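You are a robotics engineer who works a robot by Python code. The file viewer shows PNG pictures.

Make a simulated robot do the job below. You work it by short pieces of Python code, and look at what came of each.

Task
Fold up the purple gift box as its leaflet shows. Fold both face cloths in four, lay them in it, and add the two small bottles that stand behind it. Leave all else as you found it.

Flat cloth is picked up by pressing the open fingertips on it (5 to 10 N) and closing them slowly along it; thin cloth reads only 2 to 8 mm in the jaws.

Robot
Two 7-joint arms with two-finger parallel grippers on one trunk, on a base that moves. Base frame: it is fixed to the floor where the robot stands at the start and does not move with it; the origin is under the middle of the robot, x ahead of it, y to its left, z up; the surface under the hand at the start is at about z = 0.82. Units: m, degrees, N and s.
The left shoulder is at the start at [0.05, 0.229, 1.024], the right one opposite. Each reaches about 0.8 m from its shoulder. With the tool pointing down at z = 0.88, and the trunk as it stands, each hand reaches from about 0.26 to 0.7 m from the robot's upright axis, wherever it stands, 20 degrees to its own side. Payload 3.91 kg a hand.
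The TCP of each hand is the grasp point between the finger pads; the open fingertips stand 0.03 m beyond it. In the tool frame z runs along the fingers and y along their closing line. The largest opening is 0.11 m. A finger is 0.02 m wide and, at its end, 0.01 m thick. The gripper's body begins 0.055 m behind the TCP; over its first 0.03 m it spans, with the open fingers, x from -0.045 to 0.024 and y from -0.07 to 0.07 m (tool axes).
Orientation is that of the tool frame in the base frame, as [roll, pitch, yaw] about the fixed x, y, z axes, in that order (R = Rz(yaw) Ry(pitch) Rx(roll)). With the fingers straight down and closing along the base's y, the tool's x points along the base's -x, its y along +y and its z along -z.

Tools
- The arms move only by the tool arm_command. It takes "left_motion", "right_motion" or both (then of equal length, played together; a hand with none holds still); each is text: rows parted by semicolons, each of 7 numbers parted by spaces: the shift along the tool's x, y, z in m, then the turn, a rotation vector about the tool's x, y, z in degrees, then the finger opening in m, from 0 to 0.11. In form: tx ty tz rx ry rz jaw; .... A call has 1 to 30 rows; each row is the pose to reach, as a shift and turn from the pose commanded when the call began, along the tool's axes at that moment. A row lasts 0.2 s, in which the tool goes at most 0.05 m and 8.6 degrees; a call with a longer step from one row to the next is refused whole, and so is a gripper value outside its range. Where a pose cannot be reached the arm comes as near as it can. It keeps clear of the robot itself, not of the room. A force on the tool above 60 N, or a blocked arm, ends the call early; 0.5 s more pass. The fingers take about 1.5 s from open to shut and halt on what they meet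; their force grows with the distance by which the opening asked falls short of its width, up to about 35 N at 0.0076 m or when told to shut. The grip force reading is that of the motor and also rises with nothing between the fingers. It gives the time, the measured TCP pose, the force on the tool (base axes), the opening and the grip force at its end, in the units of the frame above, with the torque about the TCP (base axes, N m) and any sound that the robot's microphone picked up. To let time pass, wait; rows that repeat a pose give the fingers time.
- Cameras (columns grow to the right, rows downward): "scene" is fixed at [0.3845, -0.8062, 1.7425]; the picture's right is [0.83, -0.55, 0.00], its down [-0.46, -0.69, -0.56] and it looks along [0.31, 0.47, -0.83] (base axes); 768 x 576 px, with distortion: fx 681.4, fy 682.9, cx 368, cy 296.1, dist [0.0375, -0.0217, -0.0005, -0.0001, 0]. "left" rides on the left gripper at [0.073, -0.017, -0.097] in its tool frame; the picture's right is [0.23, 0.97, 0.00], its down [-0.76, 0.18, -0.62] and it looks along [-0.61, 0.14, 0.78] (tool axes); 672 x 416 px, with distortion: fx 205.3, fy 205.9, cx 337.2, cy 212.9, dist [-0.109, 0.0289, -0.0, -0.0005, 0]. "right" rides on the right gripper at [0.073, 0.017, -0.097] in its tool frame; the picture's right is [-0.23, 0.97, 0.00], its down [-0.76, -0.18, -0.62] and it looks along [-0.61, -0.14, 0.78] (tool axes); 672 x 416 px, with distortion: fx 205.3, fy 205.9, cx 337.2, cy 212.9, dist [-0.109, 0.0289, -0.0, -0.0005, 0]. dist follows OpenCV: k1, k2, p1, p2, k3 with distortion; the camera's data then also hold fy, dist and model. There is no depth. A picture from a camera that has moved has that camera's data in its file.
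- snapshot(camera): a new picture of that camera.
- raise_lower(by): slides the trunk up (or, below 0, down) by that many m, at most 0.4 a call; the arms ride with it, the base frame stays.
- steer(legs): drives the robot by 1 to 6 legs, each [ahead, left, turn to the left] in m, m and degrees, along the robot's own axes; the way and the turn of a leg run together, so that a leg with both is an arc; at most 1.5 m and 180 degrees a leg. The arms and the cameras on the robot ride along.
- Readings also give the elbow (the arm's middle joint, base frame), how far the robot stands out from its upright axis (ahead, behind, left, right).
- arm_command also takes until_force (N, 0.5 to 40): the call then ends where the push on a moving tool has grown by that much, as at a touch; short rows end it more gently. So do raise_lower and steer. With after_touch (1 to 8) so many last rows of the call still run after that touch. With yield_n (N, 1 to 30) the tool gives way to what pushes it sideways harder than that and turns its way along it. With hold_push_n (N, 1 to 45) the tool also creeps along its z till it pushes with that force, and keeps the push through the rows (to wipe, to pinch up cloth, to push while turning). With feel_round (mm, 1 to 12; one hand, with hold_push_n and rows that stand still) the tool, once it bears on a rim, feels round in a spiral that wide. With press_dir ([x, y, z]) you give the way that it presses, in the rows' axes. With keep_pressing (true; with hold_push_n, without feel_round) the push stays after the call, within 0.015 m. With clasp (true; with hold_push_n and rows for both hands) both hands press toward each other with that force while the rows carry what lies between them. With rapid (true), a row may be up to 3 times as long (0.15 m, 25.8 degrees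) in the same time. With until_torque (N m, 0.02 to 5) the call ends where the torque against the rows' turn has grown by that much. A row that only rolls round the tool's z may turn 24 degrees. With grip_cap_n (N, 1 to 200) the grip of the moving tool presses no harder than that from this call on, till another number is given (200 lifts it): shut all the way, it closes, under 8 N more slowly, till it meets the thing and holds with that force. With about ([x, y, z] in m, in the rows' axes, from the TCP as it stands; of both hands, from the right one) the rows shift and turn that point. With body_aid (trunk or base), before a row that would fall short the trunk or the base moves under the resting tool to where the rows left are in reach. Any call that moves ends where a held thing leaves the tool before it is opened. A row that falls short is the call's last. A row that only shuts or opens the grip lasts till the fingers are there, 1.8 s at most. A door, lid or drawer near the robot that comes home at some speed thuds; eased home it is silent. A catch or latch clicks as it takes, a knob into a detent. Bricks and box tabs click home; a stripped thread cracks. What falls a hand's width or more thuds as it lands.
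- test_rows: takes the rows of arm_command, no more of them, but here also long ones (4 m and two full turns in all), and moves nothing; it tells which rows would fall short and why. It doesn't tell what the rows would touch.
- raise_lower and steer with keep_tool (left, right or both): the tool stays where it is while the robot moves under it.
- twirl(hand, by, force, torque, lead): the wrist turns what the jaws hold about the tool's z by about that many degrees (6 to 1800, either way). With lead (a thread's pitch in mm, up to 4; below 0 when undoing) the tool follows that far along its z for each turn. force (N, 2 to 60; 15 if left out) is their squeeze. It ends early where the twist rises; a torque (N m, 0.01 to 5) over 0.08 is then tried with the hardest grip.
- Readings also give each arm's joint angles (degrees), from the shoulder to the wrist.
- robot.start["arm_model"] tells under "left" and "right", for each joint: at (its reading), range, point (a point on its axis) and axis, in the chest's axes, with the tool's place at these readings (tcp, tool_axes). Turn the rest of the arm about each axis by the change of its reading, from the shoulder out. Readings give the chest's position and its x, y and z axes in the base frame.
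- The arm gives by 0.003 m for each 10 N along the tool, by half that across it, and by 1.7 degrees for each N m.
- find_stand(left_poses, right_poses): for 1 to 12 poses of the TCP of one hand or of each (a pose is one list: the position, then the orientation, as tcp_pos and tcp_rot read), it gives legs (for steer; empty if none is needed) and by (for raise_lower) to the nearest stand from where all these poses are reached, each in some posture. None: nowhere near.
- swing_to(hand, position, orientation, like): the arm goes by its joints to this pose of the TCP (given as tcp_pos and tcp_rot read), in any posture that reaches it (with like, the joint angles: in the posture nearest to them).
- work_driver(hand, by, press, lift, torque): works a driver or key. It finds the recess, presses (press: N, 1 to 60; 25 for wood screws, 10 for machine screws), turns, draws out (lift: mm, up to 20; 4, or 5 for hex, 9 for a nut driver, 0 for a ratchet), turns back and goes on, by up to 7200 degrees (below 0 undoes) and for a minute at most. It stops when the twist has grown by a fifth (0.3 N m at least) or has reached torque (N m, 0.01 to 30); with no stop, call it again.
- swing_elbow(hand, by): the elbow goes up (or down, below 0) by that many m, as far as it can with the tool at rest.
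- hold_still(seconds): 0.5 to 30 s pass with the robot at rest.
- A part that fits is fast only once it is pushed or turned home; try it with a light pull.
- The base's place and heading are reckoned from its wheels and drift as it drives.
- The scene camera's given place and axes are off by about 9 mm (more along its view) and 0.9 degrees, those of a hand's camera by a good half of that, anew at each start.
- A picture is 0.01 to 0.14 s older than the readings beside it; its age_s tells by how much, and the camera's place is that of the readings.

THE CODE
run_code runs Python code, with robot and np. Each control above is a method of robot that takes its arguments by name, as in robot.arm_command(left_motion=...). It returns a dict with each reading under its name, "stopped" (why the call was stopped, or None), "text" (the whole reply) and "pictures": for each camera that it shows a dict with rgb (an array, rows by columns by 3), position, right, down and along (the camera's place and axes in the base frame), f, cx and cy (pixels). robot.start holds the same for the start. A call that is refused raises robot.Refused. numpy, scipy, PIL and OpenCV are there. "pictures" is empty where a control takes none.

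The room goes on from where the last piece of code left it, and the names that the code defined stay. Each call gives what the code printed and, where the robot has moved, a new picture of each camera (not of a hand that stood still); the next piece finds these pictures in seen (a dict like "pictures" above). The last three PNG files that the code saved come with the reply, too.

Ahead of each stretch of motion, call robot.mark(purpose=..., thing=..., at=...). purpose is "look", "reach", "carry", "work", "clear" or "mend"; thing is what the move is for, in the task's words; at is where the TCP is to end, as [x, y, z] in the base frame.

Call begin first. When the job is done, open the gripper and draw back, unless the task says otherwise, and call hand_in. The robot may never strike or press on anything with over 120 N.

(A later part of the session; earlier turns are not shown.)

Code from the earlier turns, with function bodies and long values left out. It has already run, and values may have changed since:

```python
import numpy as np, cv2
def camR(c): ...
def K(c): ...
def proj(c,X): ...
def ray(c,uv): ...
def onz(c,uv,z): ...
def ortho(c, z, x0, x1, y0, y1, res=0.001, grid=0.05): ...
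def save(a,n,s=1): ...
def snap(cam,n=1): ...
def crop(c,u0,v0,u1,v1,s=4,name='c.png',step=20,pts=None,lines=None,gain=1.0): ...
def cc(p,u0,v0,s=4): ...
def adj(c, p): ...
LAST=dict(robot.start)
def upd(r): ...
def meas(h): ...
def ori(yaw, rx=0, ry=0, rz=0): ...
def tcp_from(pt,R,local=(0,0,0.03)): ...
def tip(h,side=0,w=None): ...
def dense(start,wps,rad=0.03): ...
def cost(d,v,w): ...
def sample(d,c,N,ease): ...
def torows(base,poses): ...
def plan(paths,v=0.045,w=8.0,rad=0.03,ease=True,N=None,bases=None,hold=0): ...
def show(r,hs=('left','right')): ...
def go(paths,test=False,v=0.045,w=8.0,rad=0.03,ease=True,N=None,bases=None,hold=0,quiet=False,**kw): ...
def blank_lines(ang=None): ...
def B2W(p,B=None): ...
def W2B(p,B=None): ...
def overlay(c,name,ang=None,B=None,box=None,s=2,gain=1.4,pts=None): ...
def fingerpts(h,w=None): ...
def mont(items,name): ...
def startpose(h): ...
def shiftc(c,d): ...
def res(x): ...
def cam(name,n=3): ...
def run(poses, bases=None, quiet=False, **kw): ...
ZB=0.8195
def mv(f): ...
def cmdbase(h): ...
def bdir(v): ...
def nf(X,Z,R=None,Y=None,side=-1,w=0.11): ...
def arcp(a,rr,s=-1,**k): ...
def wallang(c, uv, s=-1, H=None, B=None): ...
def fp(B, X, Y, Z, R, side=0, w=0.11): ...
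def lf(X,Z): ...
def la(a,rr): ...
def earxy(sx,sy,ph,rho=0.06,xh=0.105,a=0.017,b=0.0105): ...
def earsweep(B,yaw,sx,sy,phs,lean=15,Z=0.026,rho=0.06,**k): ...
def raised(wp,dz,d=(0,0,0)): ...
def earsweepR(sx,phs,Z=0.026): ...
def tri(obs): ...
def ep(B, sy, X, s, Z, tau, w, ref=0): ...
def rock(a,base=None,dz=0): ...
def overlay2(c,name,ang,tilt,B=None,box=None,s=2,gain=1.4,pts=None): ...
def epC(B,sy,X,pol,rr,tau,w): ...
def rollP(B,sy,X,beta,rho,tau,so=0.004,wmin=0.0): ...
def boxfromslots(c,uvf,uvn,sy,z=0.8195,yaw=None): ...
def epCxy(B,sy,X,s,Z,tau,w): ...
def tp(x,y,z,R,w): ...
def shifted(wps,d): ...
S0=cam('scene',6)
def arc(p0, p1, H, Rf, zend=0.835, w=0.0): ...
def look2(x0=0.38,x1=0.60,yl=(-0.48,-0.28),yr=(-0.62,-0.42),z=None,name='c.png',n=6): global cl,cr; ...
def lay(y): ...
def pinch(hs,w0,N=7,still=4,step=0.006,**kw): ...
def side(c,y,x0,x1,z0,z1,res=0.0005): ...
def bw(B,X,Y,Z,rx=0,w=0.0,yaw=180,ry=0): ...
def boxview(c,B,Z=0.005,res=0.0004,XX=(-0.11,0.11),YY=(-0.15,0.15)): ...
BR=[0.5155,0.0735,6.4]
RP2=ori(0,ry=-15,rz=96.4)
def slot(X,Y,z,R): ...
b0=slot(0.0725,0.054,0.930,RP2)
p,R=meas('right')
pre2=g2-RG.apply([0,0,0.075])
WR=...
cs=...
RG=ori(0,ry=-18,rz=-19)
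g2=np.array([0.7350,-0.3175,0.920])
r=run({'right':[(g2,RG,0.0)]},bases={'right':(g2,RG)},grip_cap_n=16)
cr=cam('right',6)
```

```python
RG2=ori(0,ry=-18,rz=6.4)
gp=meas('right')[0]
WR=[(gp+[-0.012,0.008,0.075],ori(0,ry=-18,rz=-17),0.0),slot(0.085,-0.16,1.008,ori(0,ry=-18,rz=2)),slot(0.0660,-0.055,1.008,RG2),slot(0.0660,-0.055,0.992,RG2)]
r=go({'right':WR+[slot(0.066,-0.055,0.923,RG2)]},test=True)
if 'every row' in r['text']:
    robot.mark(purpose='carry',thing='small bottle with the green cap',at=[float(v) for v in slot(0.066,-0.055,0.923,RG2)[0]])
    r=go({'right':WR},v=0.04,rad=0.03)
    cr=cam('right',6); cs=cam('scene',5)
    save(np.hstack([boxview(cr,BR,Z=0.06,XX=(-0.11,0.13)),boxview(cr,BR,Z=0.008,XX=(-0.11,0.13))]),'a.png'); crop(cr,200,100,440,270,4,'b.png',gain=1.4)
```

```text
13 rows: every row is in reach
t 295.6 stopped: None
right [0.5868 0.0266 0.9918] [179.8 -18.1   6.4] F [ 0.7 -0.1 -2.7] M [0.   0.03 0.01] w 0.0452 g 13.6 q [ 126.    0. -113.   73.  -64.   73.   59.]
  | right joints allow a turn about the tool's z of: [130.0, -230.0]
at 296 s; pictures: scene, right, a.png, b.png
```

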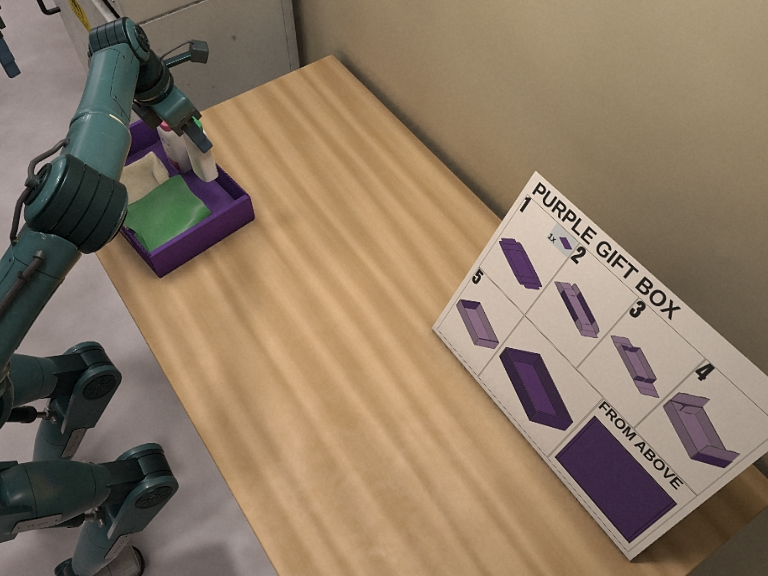

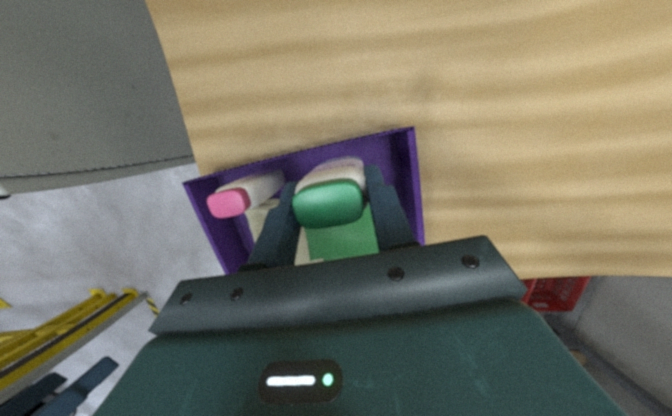

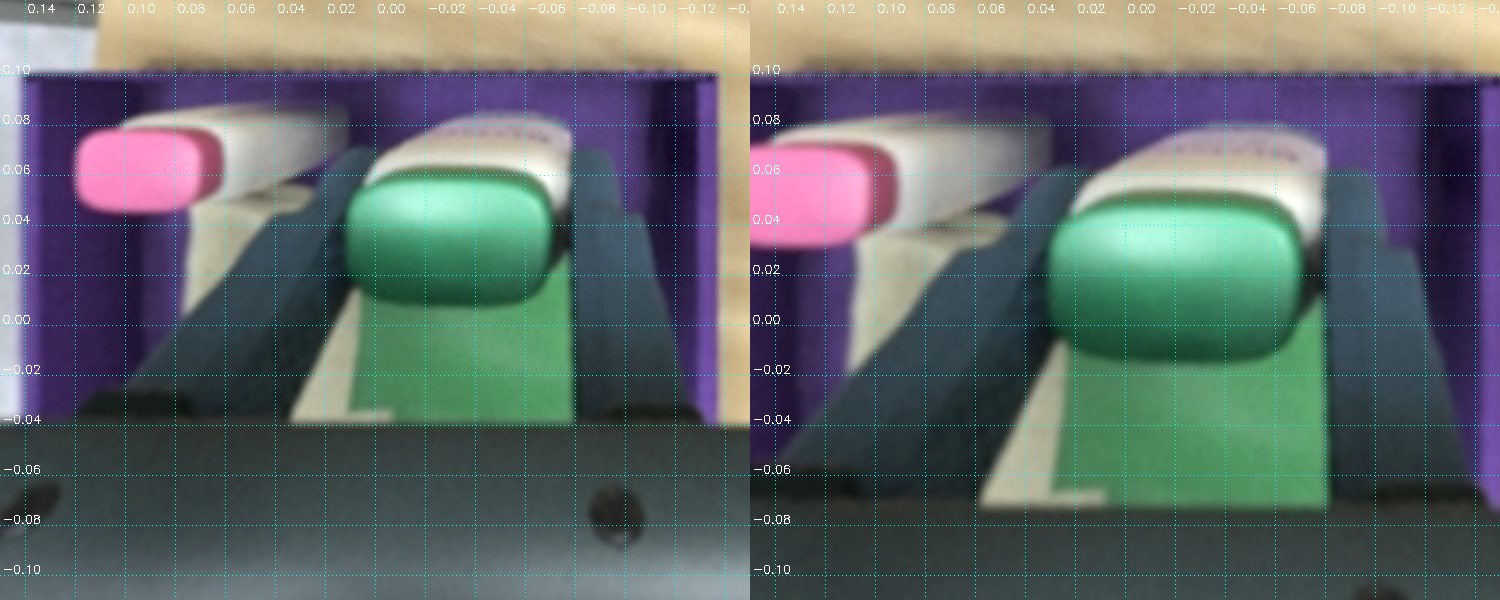

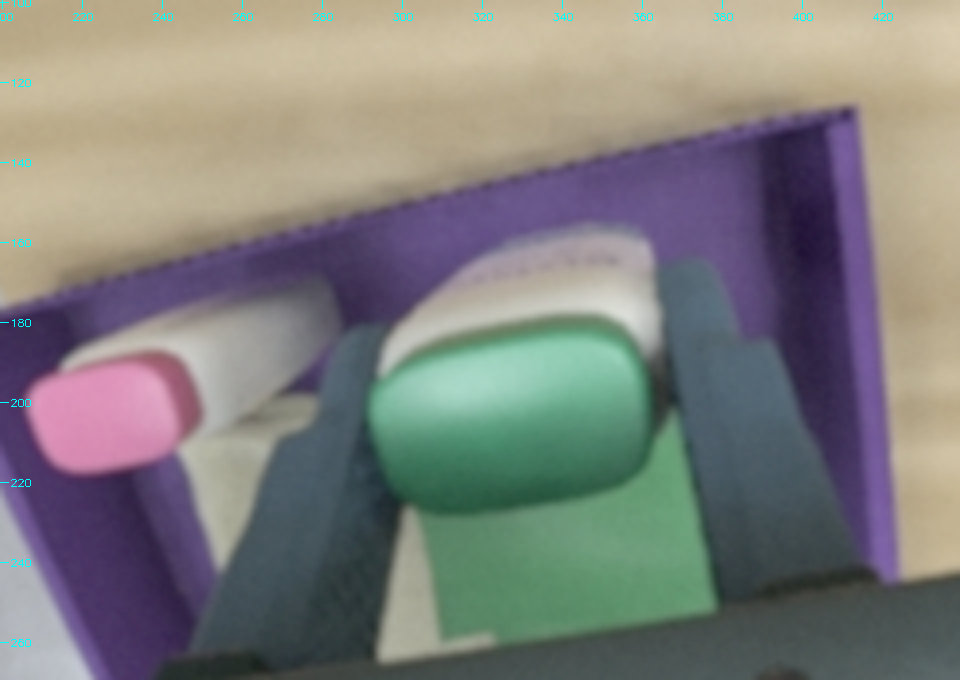

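```python
b0=slot(0.0685,-0.055,0.930,RG2)
r=go({'right':[b0]},v=0.025,quiet=True)
r=run({'right':[slot(0.0685,-0.055,z,RG2) for z in (0.927,0.924,0.922,0.920,0.918)]},bases={'right':b0[:2]},until_force=2.5)
cs=cam('scene',5); crop(cs,60,60,280,290,4,'b.png',gain=1.3)
```

```text
t 298.1 stopped: stopped in row 4 (right hand): the force on the tool changed by as much as was asked; the commanded pose now lies on the row's line, as far along as the tool got
right [0.5901 0.0269 0.9251] [-179.7  -18.     6.4] F [ 0.5 -0.5 -1.4] M [0.04 0.01 0.02] w 0.045 g 13.1 q [ 121.    0. -117.   78.  -69.   65.   64.]
  | right joints allow a turn about the tool's z of: [130.0, -230.0] | stopped in row 4 (right hand): the force on the tool changed by as much as was asked; the commanded pose now lies on the row's line, as far along as the tool got
at 298 s; pictures: scene, right, b.png
```

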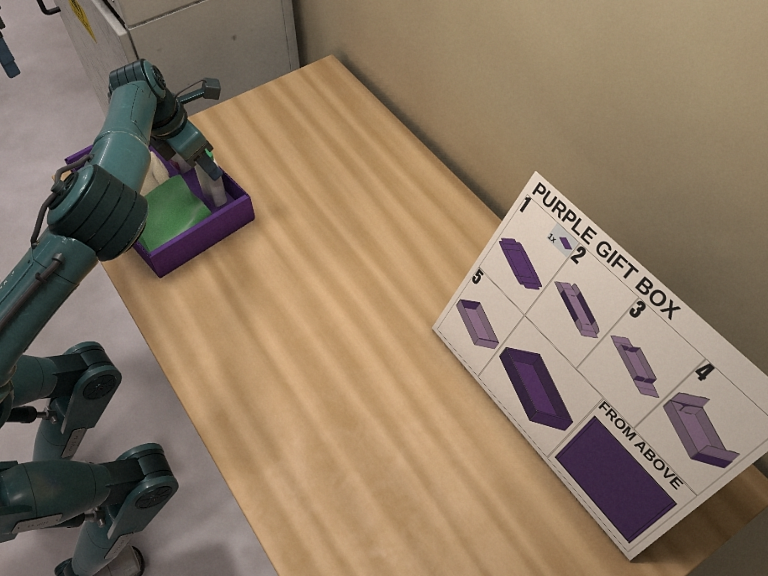

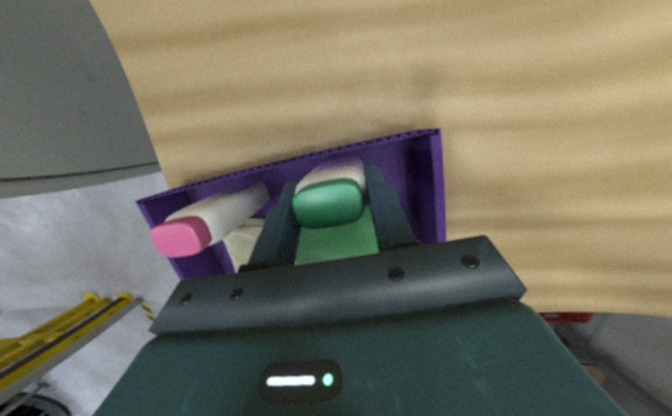

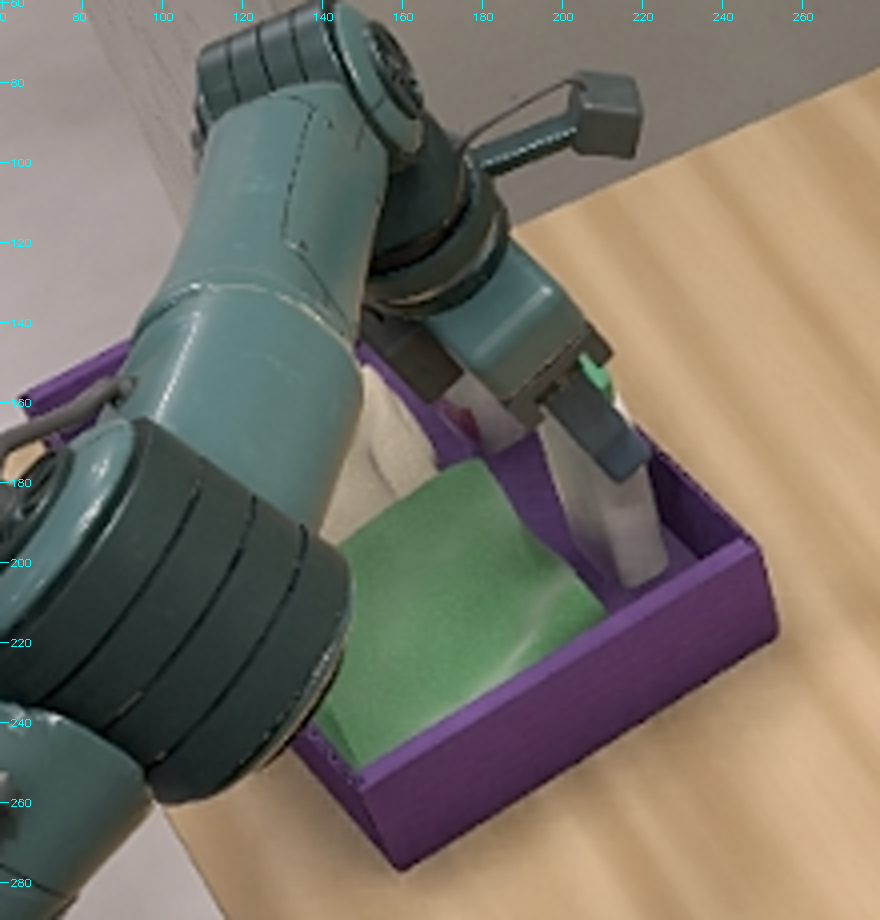

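```python
robot.mark(purpose='clear',thing='small bottle with the green cap',at=[0.38,-0.20,1.03])
p,R=meas('right')
r=run({'right':[(p,R,0.068)]},quiet=True,grip_cap_n=200); print(LAST['right_width'])
if LAST['right_width']>0.06:
    r=go({'right':[(p-R.apply([0,0,0.078]),R,0.068),(np.array([0.485,-0.07,1.01]),ori(0,ry=-8,rz=6),0.09)]},rad=0.015)
    cr=cam('right',8); cs=cam('scene',8); cl=cam('left',8)
    save(boxview(cr,BR,Z=0.01),'a.png'); crop(cr,120,60,380,260,3.8,'b.png',gain=1.5); crop(cl,0,0,230,220,4,'c.png',gain=1.4)
```

```text
0.068
t 300.7 stopped: None
right [ 0.4849 -0.0701  1.0111] [179.9  -8.1   6.1] F [ 0.4  0.  -1.2] M [-0.02  0.02  0.01] w 0.0908 g 0.0 q [ 135.   21. -111.  100.  -57.   79.   64.]
  | right joints allow a turn about the tool's z of: [130.0, -240.0]
at 301 s; pictures: scene, right, a.png, b.png, c.png
```

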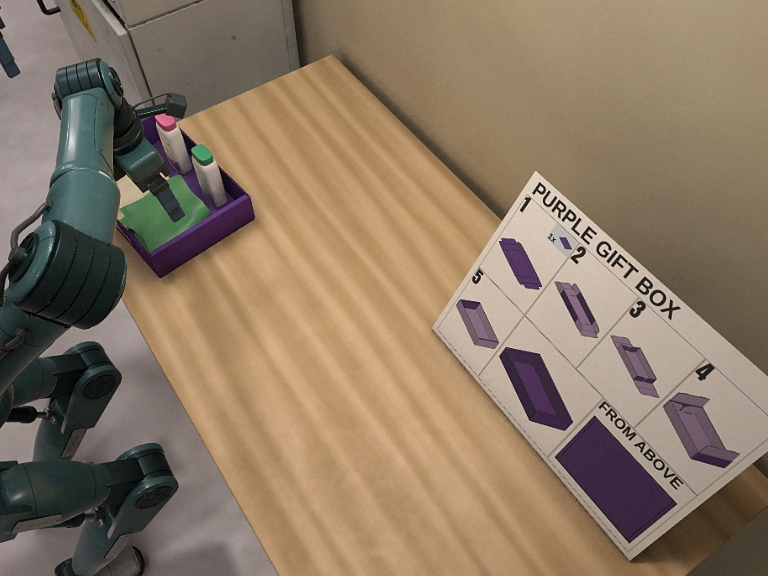

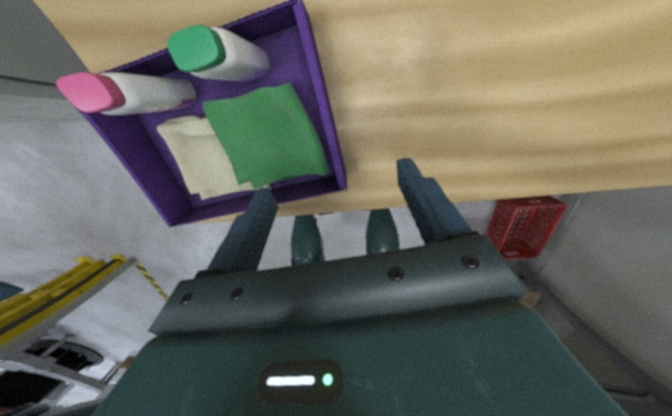

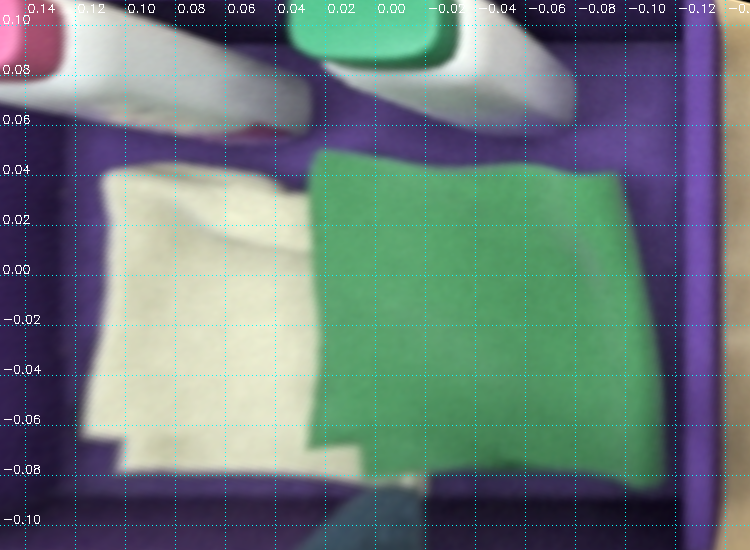

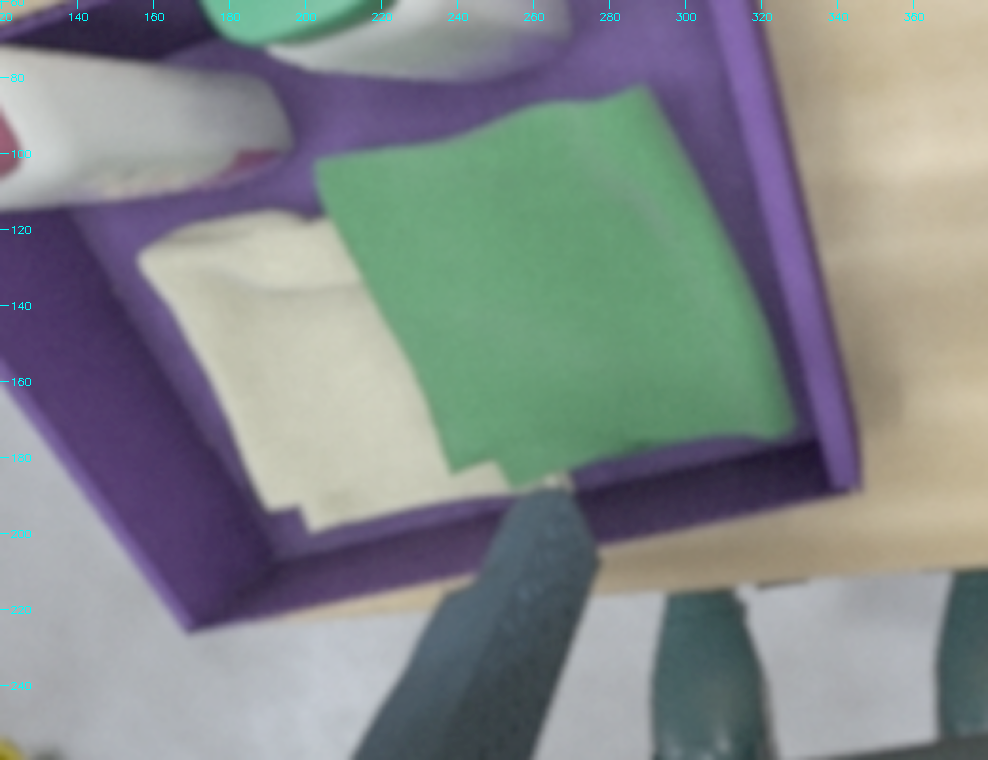

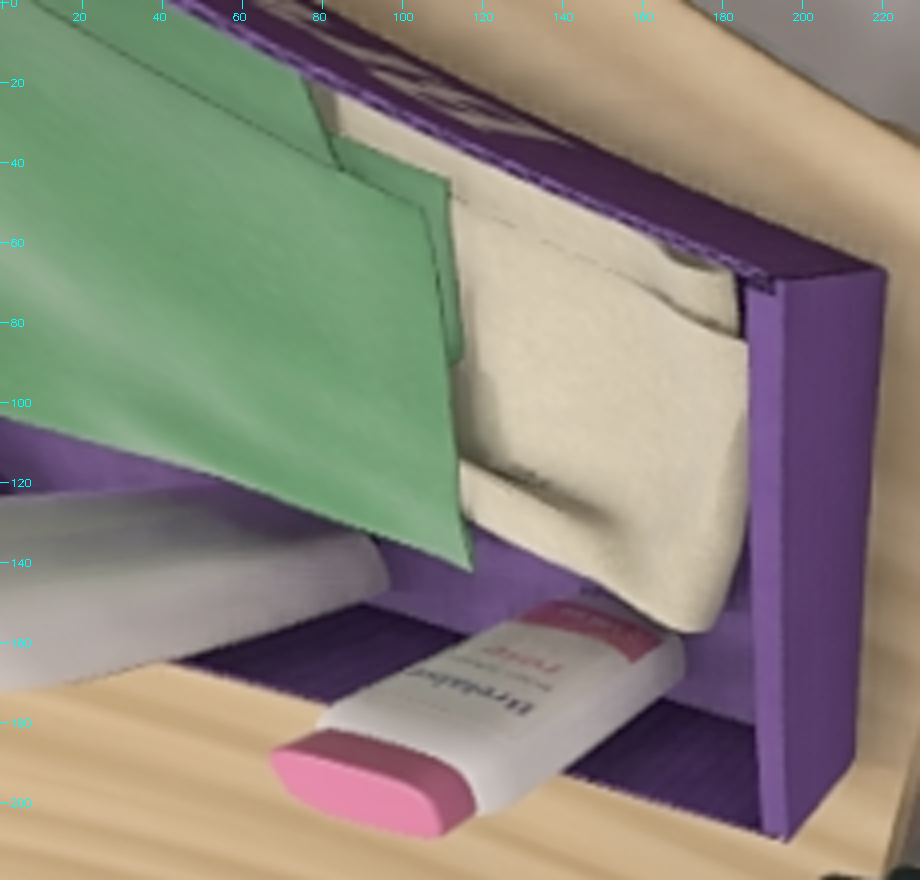

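```python
for nm,obs in [('green far-left',[(cr,(203,102)),(cl,(117,142))]),('green near-left top',[(cr,(238.5,184)),(cl,(106,52))]),('cream far-left',[(cr,(157,128)),(cl,(172,156))])]:
    p,e=tri(obs); print(nm,W2B(p,BR).round(3),np.round(e,1))
crA=cr
r=go({'right':[(np.array([0.38,-0.22,1.03]),ori(0,ry=-3,rz=6),0.10)]})
cs=cam('scene',12); cr=cam('right',6)
crop(cs,55,95,275,290,4.5,'a.png',gain=1.3)
for nm,obs in [('green far-left',[(crA,(203,102)),(cs,(180,174.5))]),('green far-right',[(crA,(290,83)),(cs,(211,213))])]:
    p,e=tri(obs); print(nm,W2B(p,BR).round(3),np.round(e,1))
save(np.hstack([S0['rgb'],cs['rgb']]),'b.png')
```

```text
green far-left [0.05  0.018 0.017] [[-0.8 -0.7]
 [-0.3 -0.8]]
green near-left top [-0.065  0.029  0.009] [[-1.9 -2. ]
 [-3.4 -5.1]]
cream far-left [0.04  0.099 0.02 ] [[-1.3 -0.9]
 [-0.2 -1.2]]
t 302.4 stopped: None
right [ 0.3799 -0.2201  1.0287] [-179.9   -2.9    6. ] F [ 0.   0.1 -0.6] M [-0.02 -0.02  0.  ] w 0.0988 g 0.1 q [ 147.   53. -111.  125.  -51.   92.   61.]
  | right joints allow a turn about the tool's z of: [120.0, -240.0]
green far-left [ 0.045 -0.003  0.05 ] [[-0.   0.3]
 [ 0.1 -0.1]]
green far-right [ 0.038 -0.104  0.042] [[-0.  -1.8]
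 [-1.   0.3]]
at 302 s; pictures: scene, right, a.png, b.png
```

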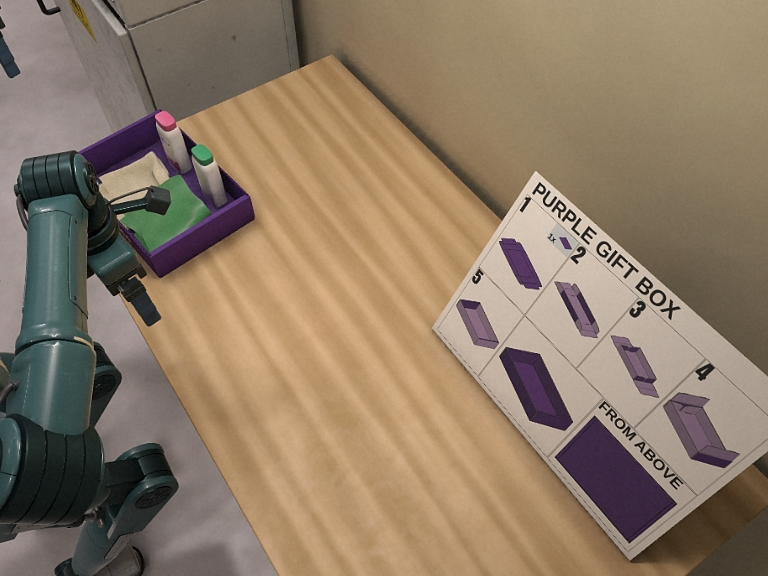

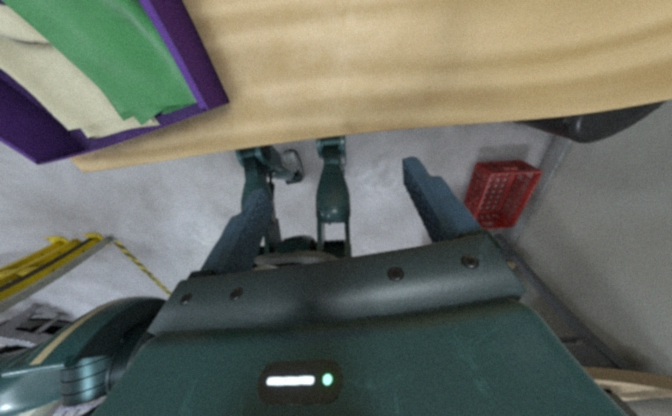

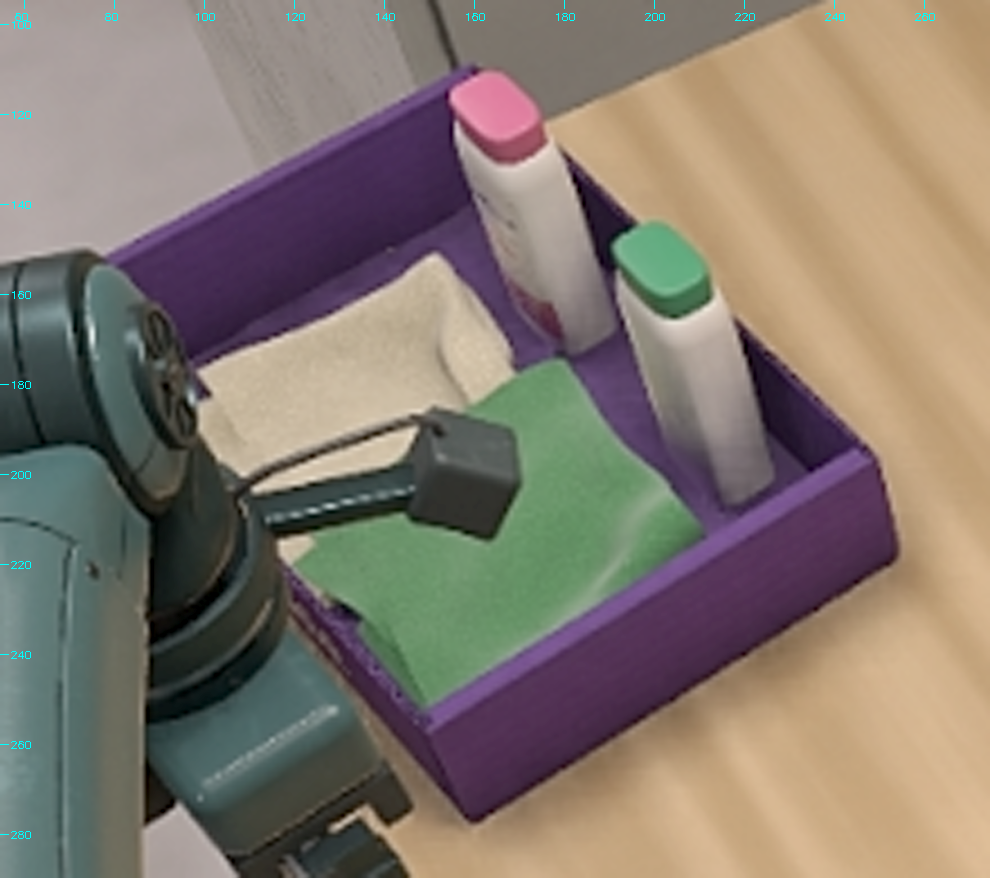

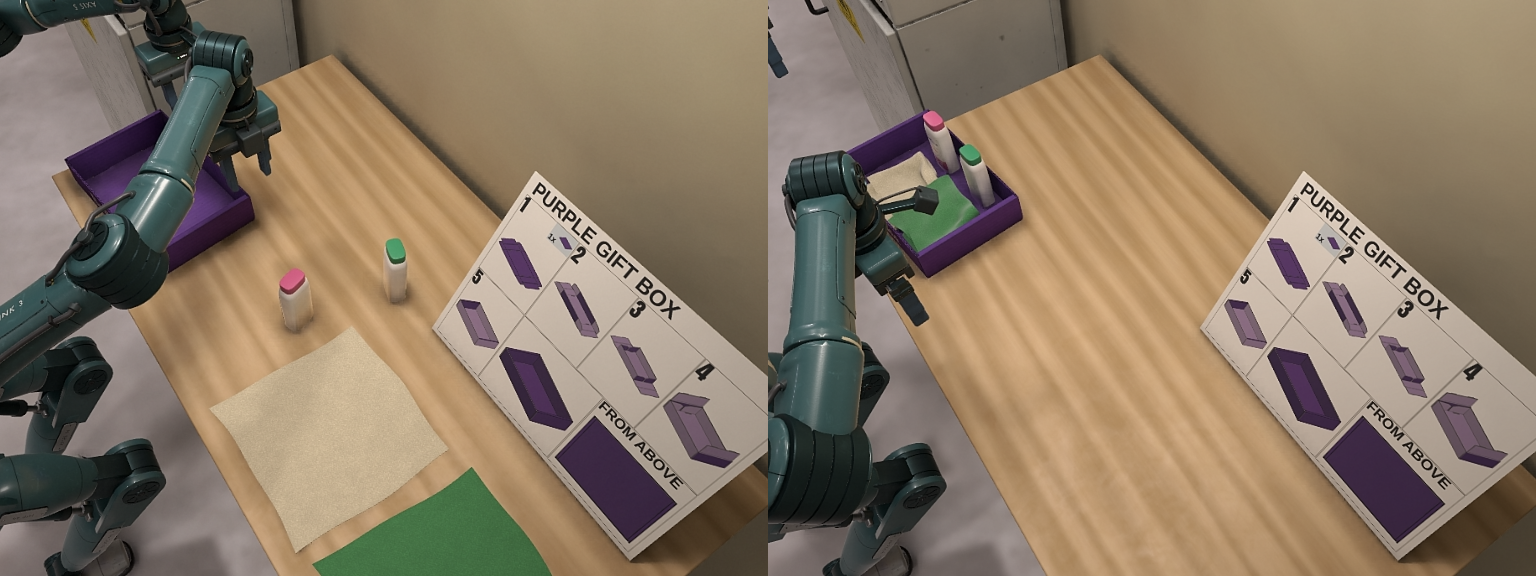

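```python
crop(cr,20,0,250,170,4.5,'a.png',gain=1.5)
for nm,obs in [('green near-right',[(crA,(329,173)),(cr,(196,102))]),('green near-left top',[(crA,(238.5,184)),(cr,(124,120))]),('green 2nd corner',[(crA,(255,188)),(cr,(141,125))]),('box near-right rim',[(crA,(346,189)),(cr,(229,102))])]:
    p,e=tri(obs); print(nm,W2B(p,BR).round(3),np.round(e,1).tolist())
print(LAST['left_width'],LAST['right_width'],LAST['left_tcp_pos'],LAST['right_tcp_pos'])
```

```text
green near-right [-0.082 -0.115  0.029] [[-1.3, 3.0], [0.9, -3.5]]
green near-left top [-0.073  0.036 -0.004] [[-0.1, 0.3], [0.2, -0.3]]
green 2nd corner [-0.086  0.01  -0.   ] [[-0.4, 0.8], [0.4, -0.9]]
box near-right rim [-0.103 -0.141  0.02 ] [[3.4, -5.4], [-3.0, 6.4]]
0.0802 0.0988 [0.3913, 0.3797, 1.0097] [0.3799, -0.2201, 1.0287]
at 302 s; pictures: a.png
```

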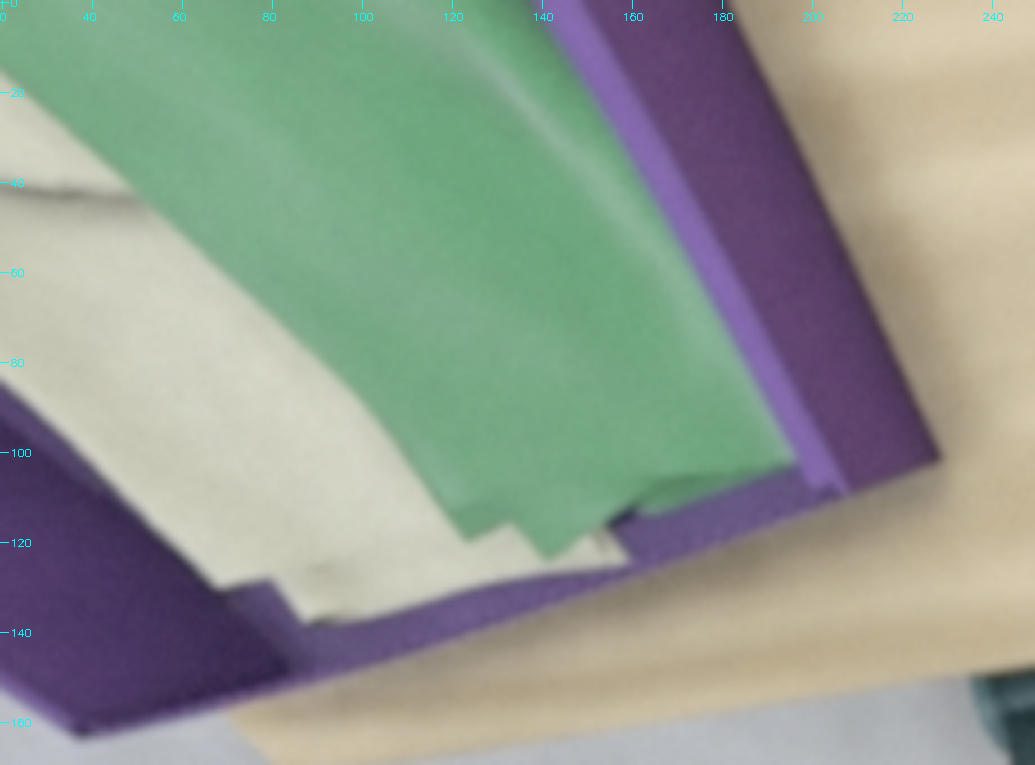

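```python
cr=cam('right',25); cs=cam('scene',25)
crop(cr,115,80,215,140,10,'a.png',gain=1.6)
crop(cs,110,200,170,260,15,'b.png',gain=1.5)
crop(crA,225,150,345,205,8,'c.png',gain=1.6)
for uv in [(162,113),(165,113),(196,102),(159,125),(141,125),(124,120),(163,108)]:
    print(uv,[W2B(onz(cr,uv,ZB+z)[0],BR).round(3).tolist() for z in (0.003,0.012,0.022)])
```

```text
(162, 113) [[-0.082, -0.036, 0.003], [-0.082, -0.043, 0.012], [-0.083, -0.052, 0.022]]
(165, 113) [[-0.083, -0.04, 0.003], [-0.084, -0.048, 0.012], [-0.084, -0.056, 0.022]]
(196, 102) [[-0.084, -0.094, 0.003], [-0.084, -0.1, 0.012], [-0.085, -0.107, 0.022]]
(159, 125) [[-0.095, -0.019, 0.003], [-0.095, -0.027, 0.012], [-0.095, -0.036, 0.022]]
(141, 125) [[-0.087, 0.009, 0.003], [-0.087, -0.0, 0.012], [-0.088, -0.01, 0.022]]
(124, 120) [[-0.074, 0.029, 0.003], [-0.075, 0.019, 0.012], [-0.076, 0.009, 0.022]]
(163, 108) [[-0.077, -0.042, 0.003], [-0.077, -0.049, 0.012], [-0.078, -0.058, 0.022]]
at 302 s; pictures: a.png, b.png, c.png
```

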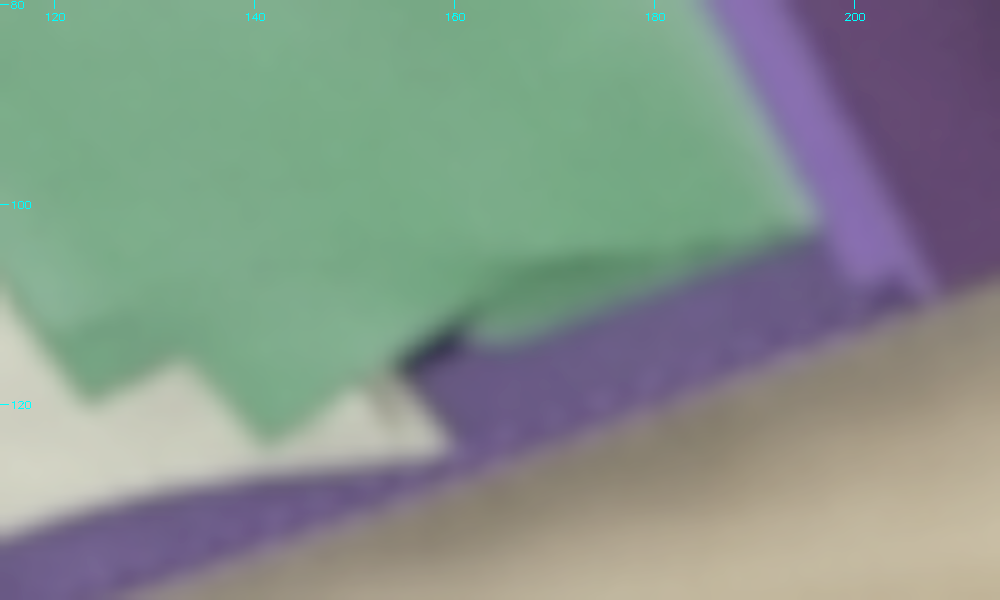

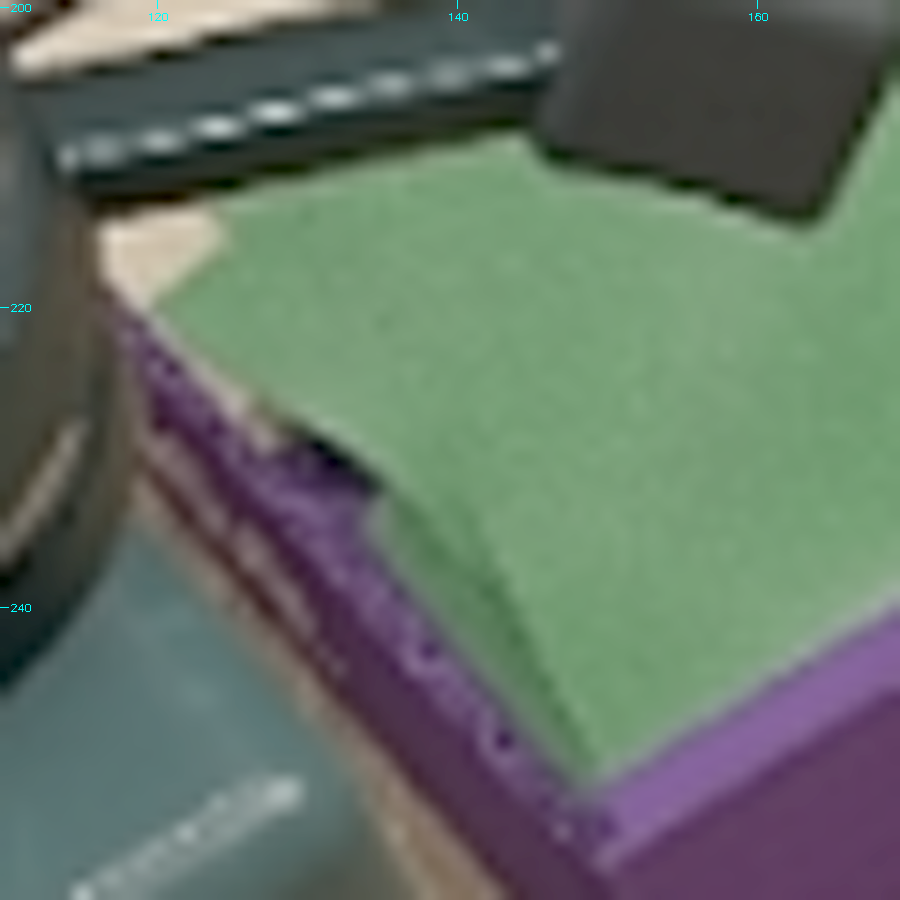

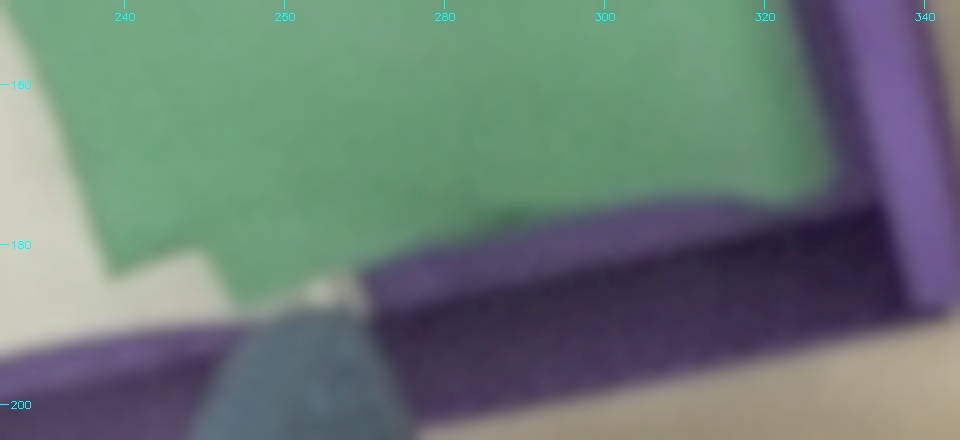

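```python
BL=[0.5165,0.0805,6.5]
WL=[(np.array([0.45,0.16,1.0]),ori(189),0.06),bw(BL,-0.026,-0.06,0.11,w=0.045),bw(BL,-0.024,-0.075,0.048,w=0.045)]
r=go({'left':WL},test=True)
if 'every row' in r['text']:
    robot.mark(purpose='mend',thing='green face cloth',at=[float(v) for v in WL[-1][0]])
    r=go({'left':WL})
    cl=cam('left',10); cr=cam('right',10)
    save(boxview(cl,BL,Z=0.005),'a.png'); crop(cl,270,10,490,130,5,'b.png',gain=1.6)
```

```text
12 rows: every row is in reach
t 305.6 stopped: None
left [0.5015 0.0028 0.8976] [ 1.799e+02 -1.000e-01 -1.735e+02] F [-0.2 -0.5  0.1] M [ 0.08 -0.02  0.01] w 0.0446 g 0.1 q [ 119.   15. -114.   96.  -63.   74. -103.]
  | left joints allow a turn about the tool's z of: [70.0, -300.0]
at 306 s; pictures: scene, left, a.png, b.png
```

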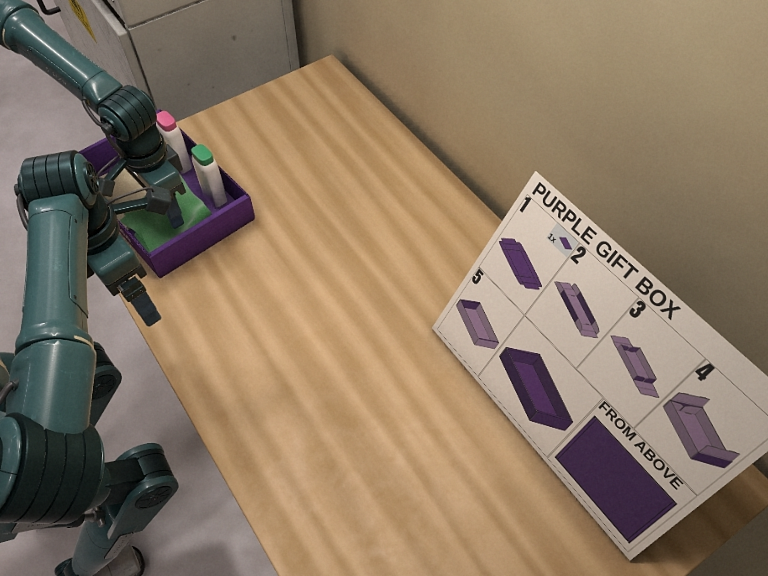

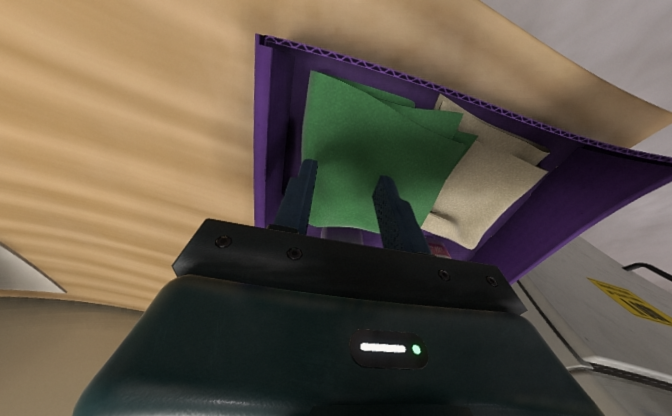

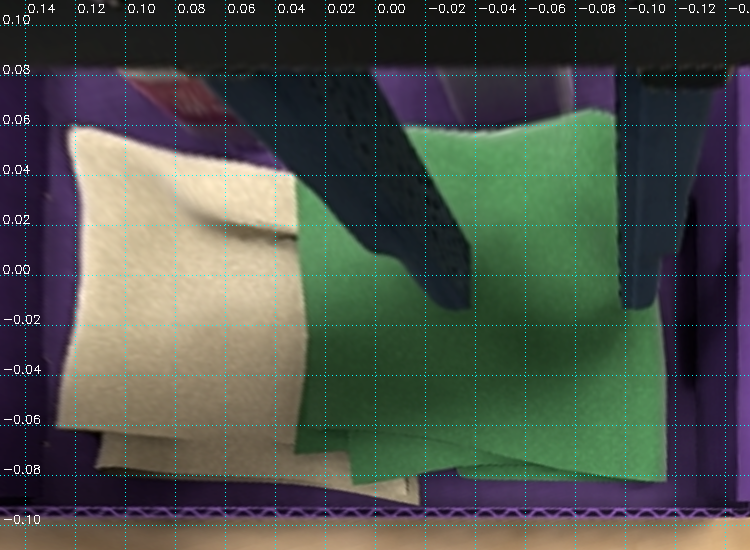

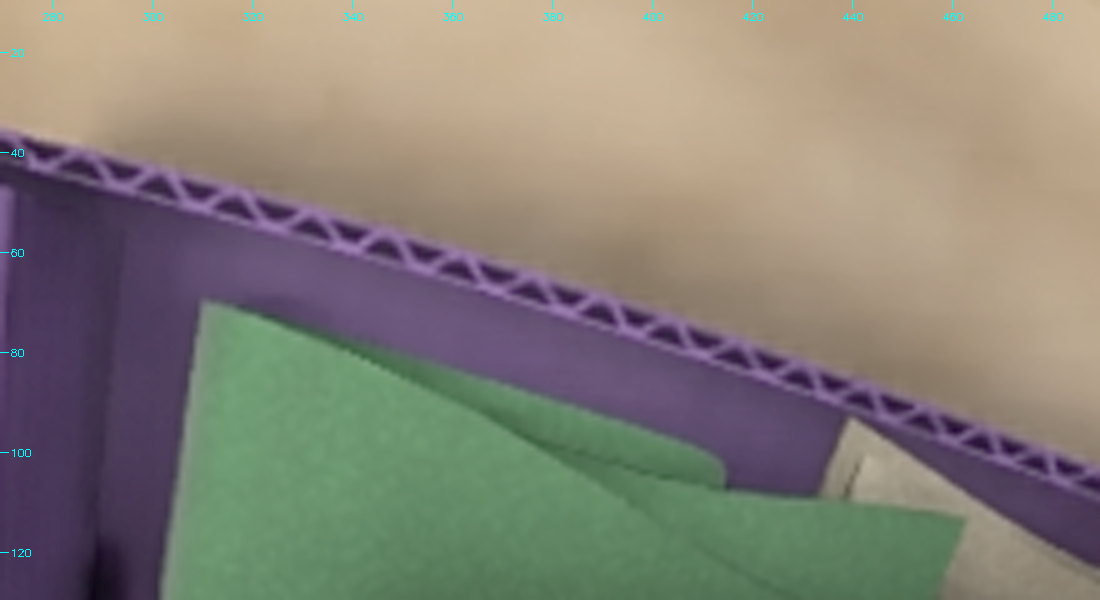

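```python
robot.mark(purpose='mend',thing='green face cloth',at=[0.508,-0.002,0.853])
def inner(Y,Z,rx,w,X=-0.019):
    # pose that puts the lower edge of the +Y pad at (X,Y,Z)
    R=ori(180,rx=rx,rz=BL[2]); s=1 if R.apply([0,1,0])[1]>0 else -1
    return fp(BL,X,Y,Z,R,s,w)
A=[inner(-0.080,0.030,-12,0.028),inner(-0.082,0.011,-12,0.028)]
r=go({'left':A},v=0.02,w=6,quiet=True)
r=run({'left':[inner(-0.082,z,-12,0.028) for z in (0.009,0.007,0.005,0.003)]},bases={'left':A[-1][:2]},until_force=2.5)
for s in(1,-1): print(W2B(tip('left',s),BL).round(4))
cl=cam('left',6); save(boxview(cl,BL,Z=0.005),'a.png')
```

```text
t 308.4 stopped: stopped in row 4 (left hand): the force on the tool changed by as much as was asked; the commanded pose now lies on the row's line, as far along as the tool got
left [ 0.5074 -0.0104  0.8586] [-168.     0.  -173.5] F [-0.5 -0.3  1.4] M [ 0.11 -0.05  0.03] w 0.0276 g 0.1 q [ 112.   21. -114.  100.  -68.   61. -103.]
  | left joints allow a turn about the tool's z of: [70.0, -300.0] | stopped in row 4 (left hand): the force on the tool changed by as much as was asked; the commanded pose now lies on the row's line, as far along as the tool got
[-0.0193 -0.082   0.0069]
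[-0.0193 -0.109   0.0126]
at 308 s; pictures: scene, left, a.png
```

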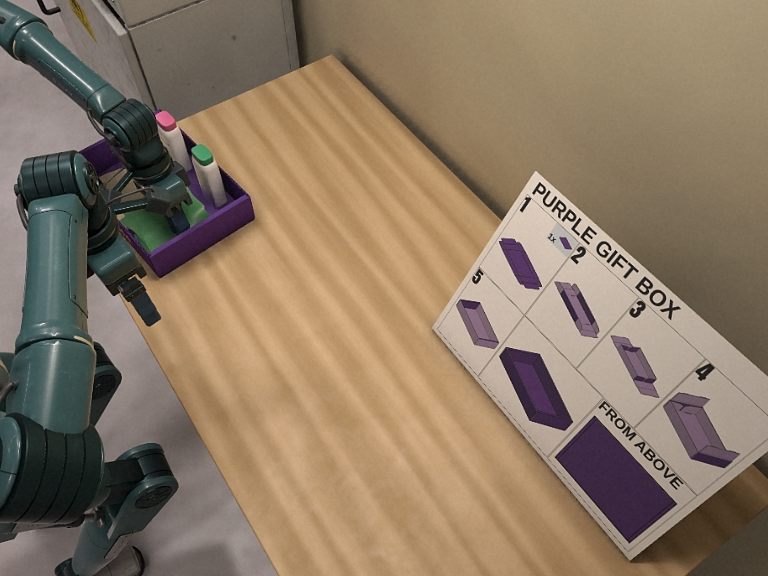

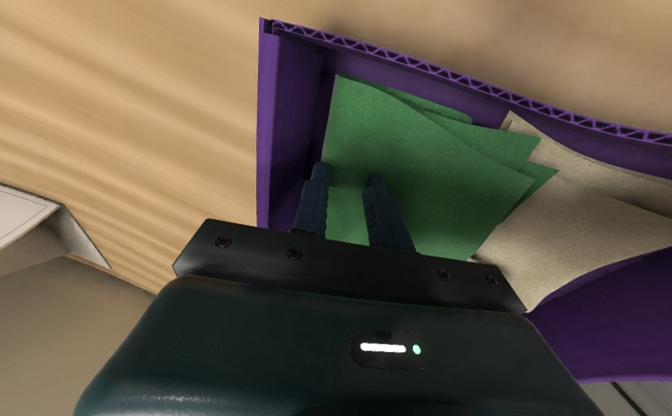

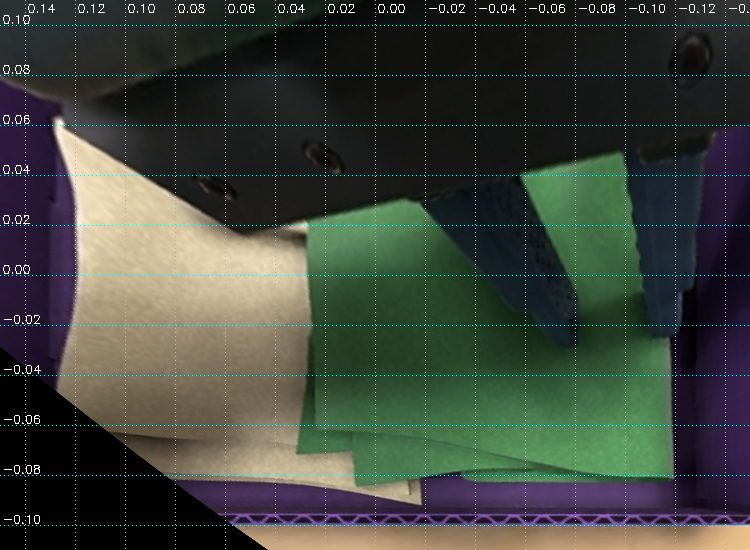

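```python
P=[inner(-0.078,0.0062,-12,0.032),inner(-0.071,0.0062,-12,0.036),inner(-0.065,0.0060,-10,0.040),inner(-0.063,0.0052,-5,0.040),inner(-0.063,0.0044,0,0.040)]
r=run({'left':P},bases={'left':cmdbase('left')})
for s in(1,-1): print(W2B(tip('left',s),BL).round(4))
cl=cam('left',6); save(boxview(cl,BL,Z=0.005),'a.png')
```

```text
t 309.9 stopped: None
left [ 0.5069 -0.0041  0.8545] [ 179.8    0.  -173.5] F [-0.1 -0.6  2.1] M [ 0.08 -0.05  0.  ] w 0.0403 g 0.1 q [ 114.   14. -116.   95.  -67.   70. -102.]
  | left joints allow a turn about the tool's z of: [70.0, -300.0]
[-0.0191 -0.0627  0.0051]
[-0.0191 -0.103   0.0049]
at 310 s; pictures: scene, left, a.png
```

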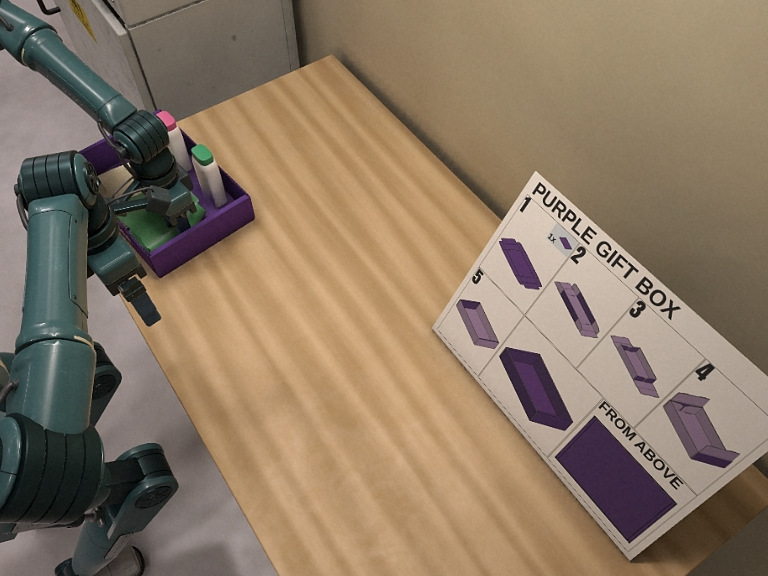

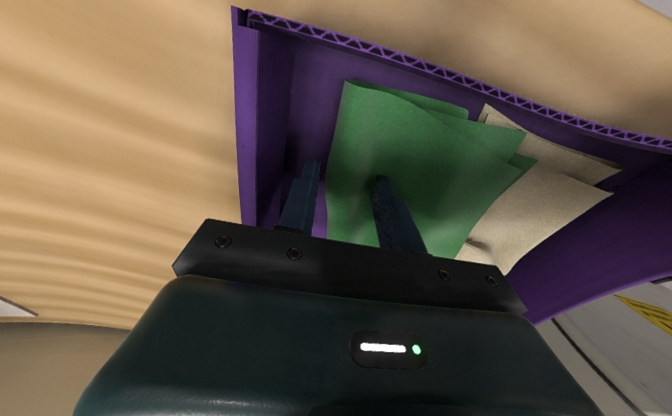

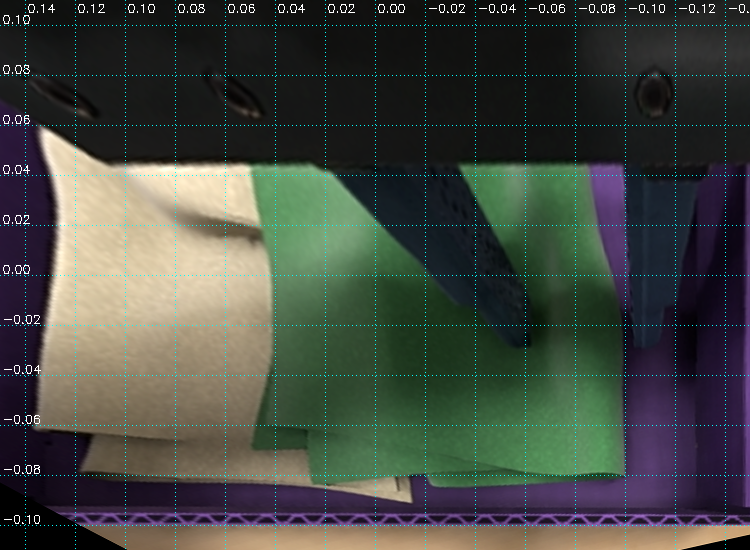

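```python
b0=P[-1]
P=[inner(-0.063,0.0040,2,w) for w in (0.035,0.030,0.025,0.020,0.015)]+[inner(-0.063,0.0040,0,0.004)[:2]+(0.0,)]
r=run({'left':P},bases={'left':b0[:2]},quiet=True)
r=upd(robot.arm_command(left_motion='0 0 0 0 0 0 0',grip_cap_n=30)); show(r,('left',))
cl=cam('left',6); save(boxview(cl,BL,Z=0.005),'a.png'); crop(cl,270,60,470,250,4.5,'b.png',gain=1.7)
```

```text
t 311.6 stopped: None
left [0.5048 0.0135 0.8543] [-180.     0.2 -173.4] F [ 0.1 -2.   3.2] M [0.1 0.  0. ] w 0.003 g 35.4 q [ 114.   17. -116.   98.  -68.   70. -102.]
  | left joints allow a turn about the tool's z of: [70.0, -290.0]
at 312 s; pictures: scene, left, a.png, b.png
```

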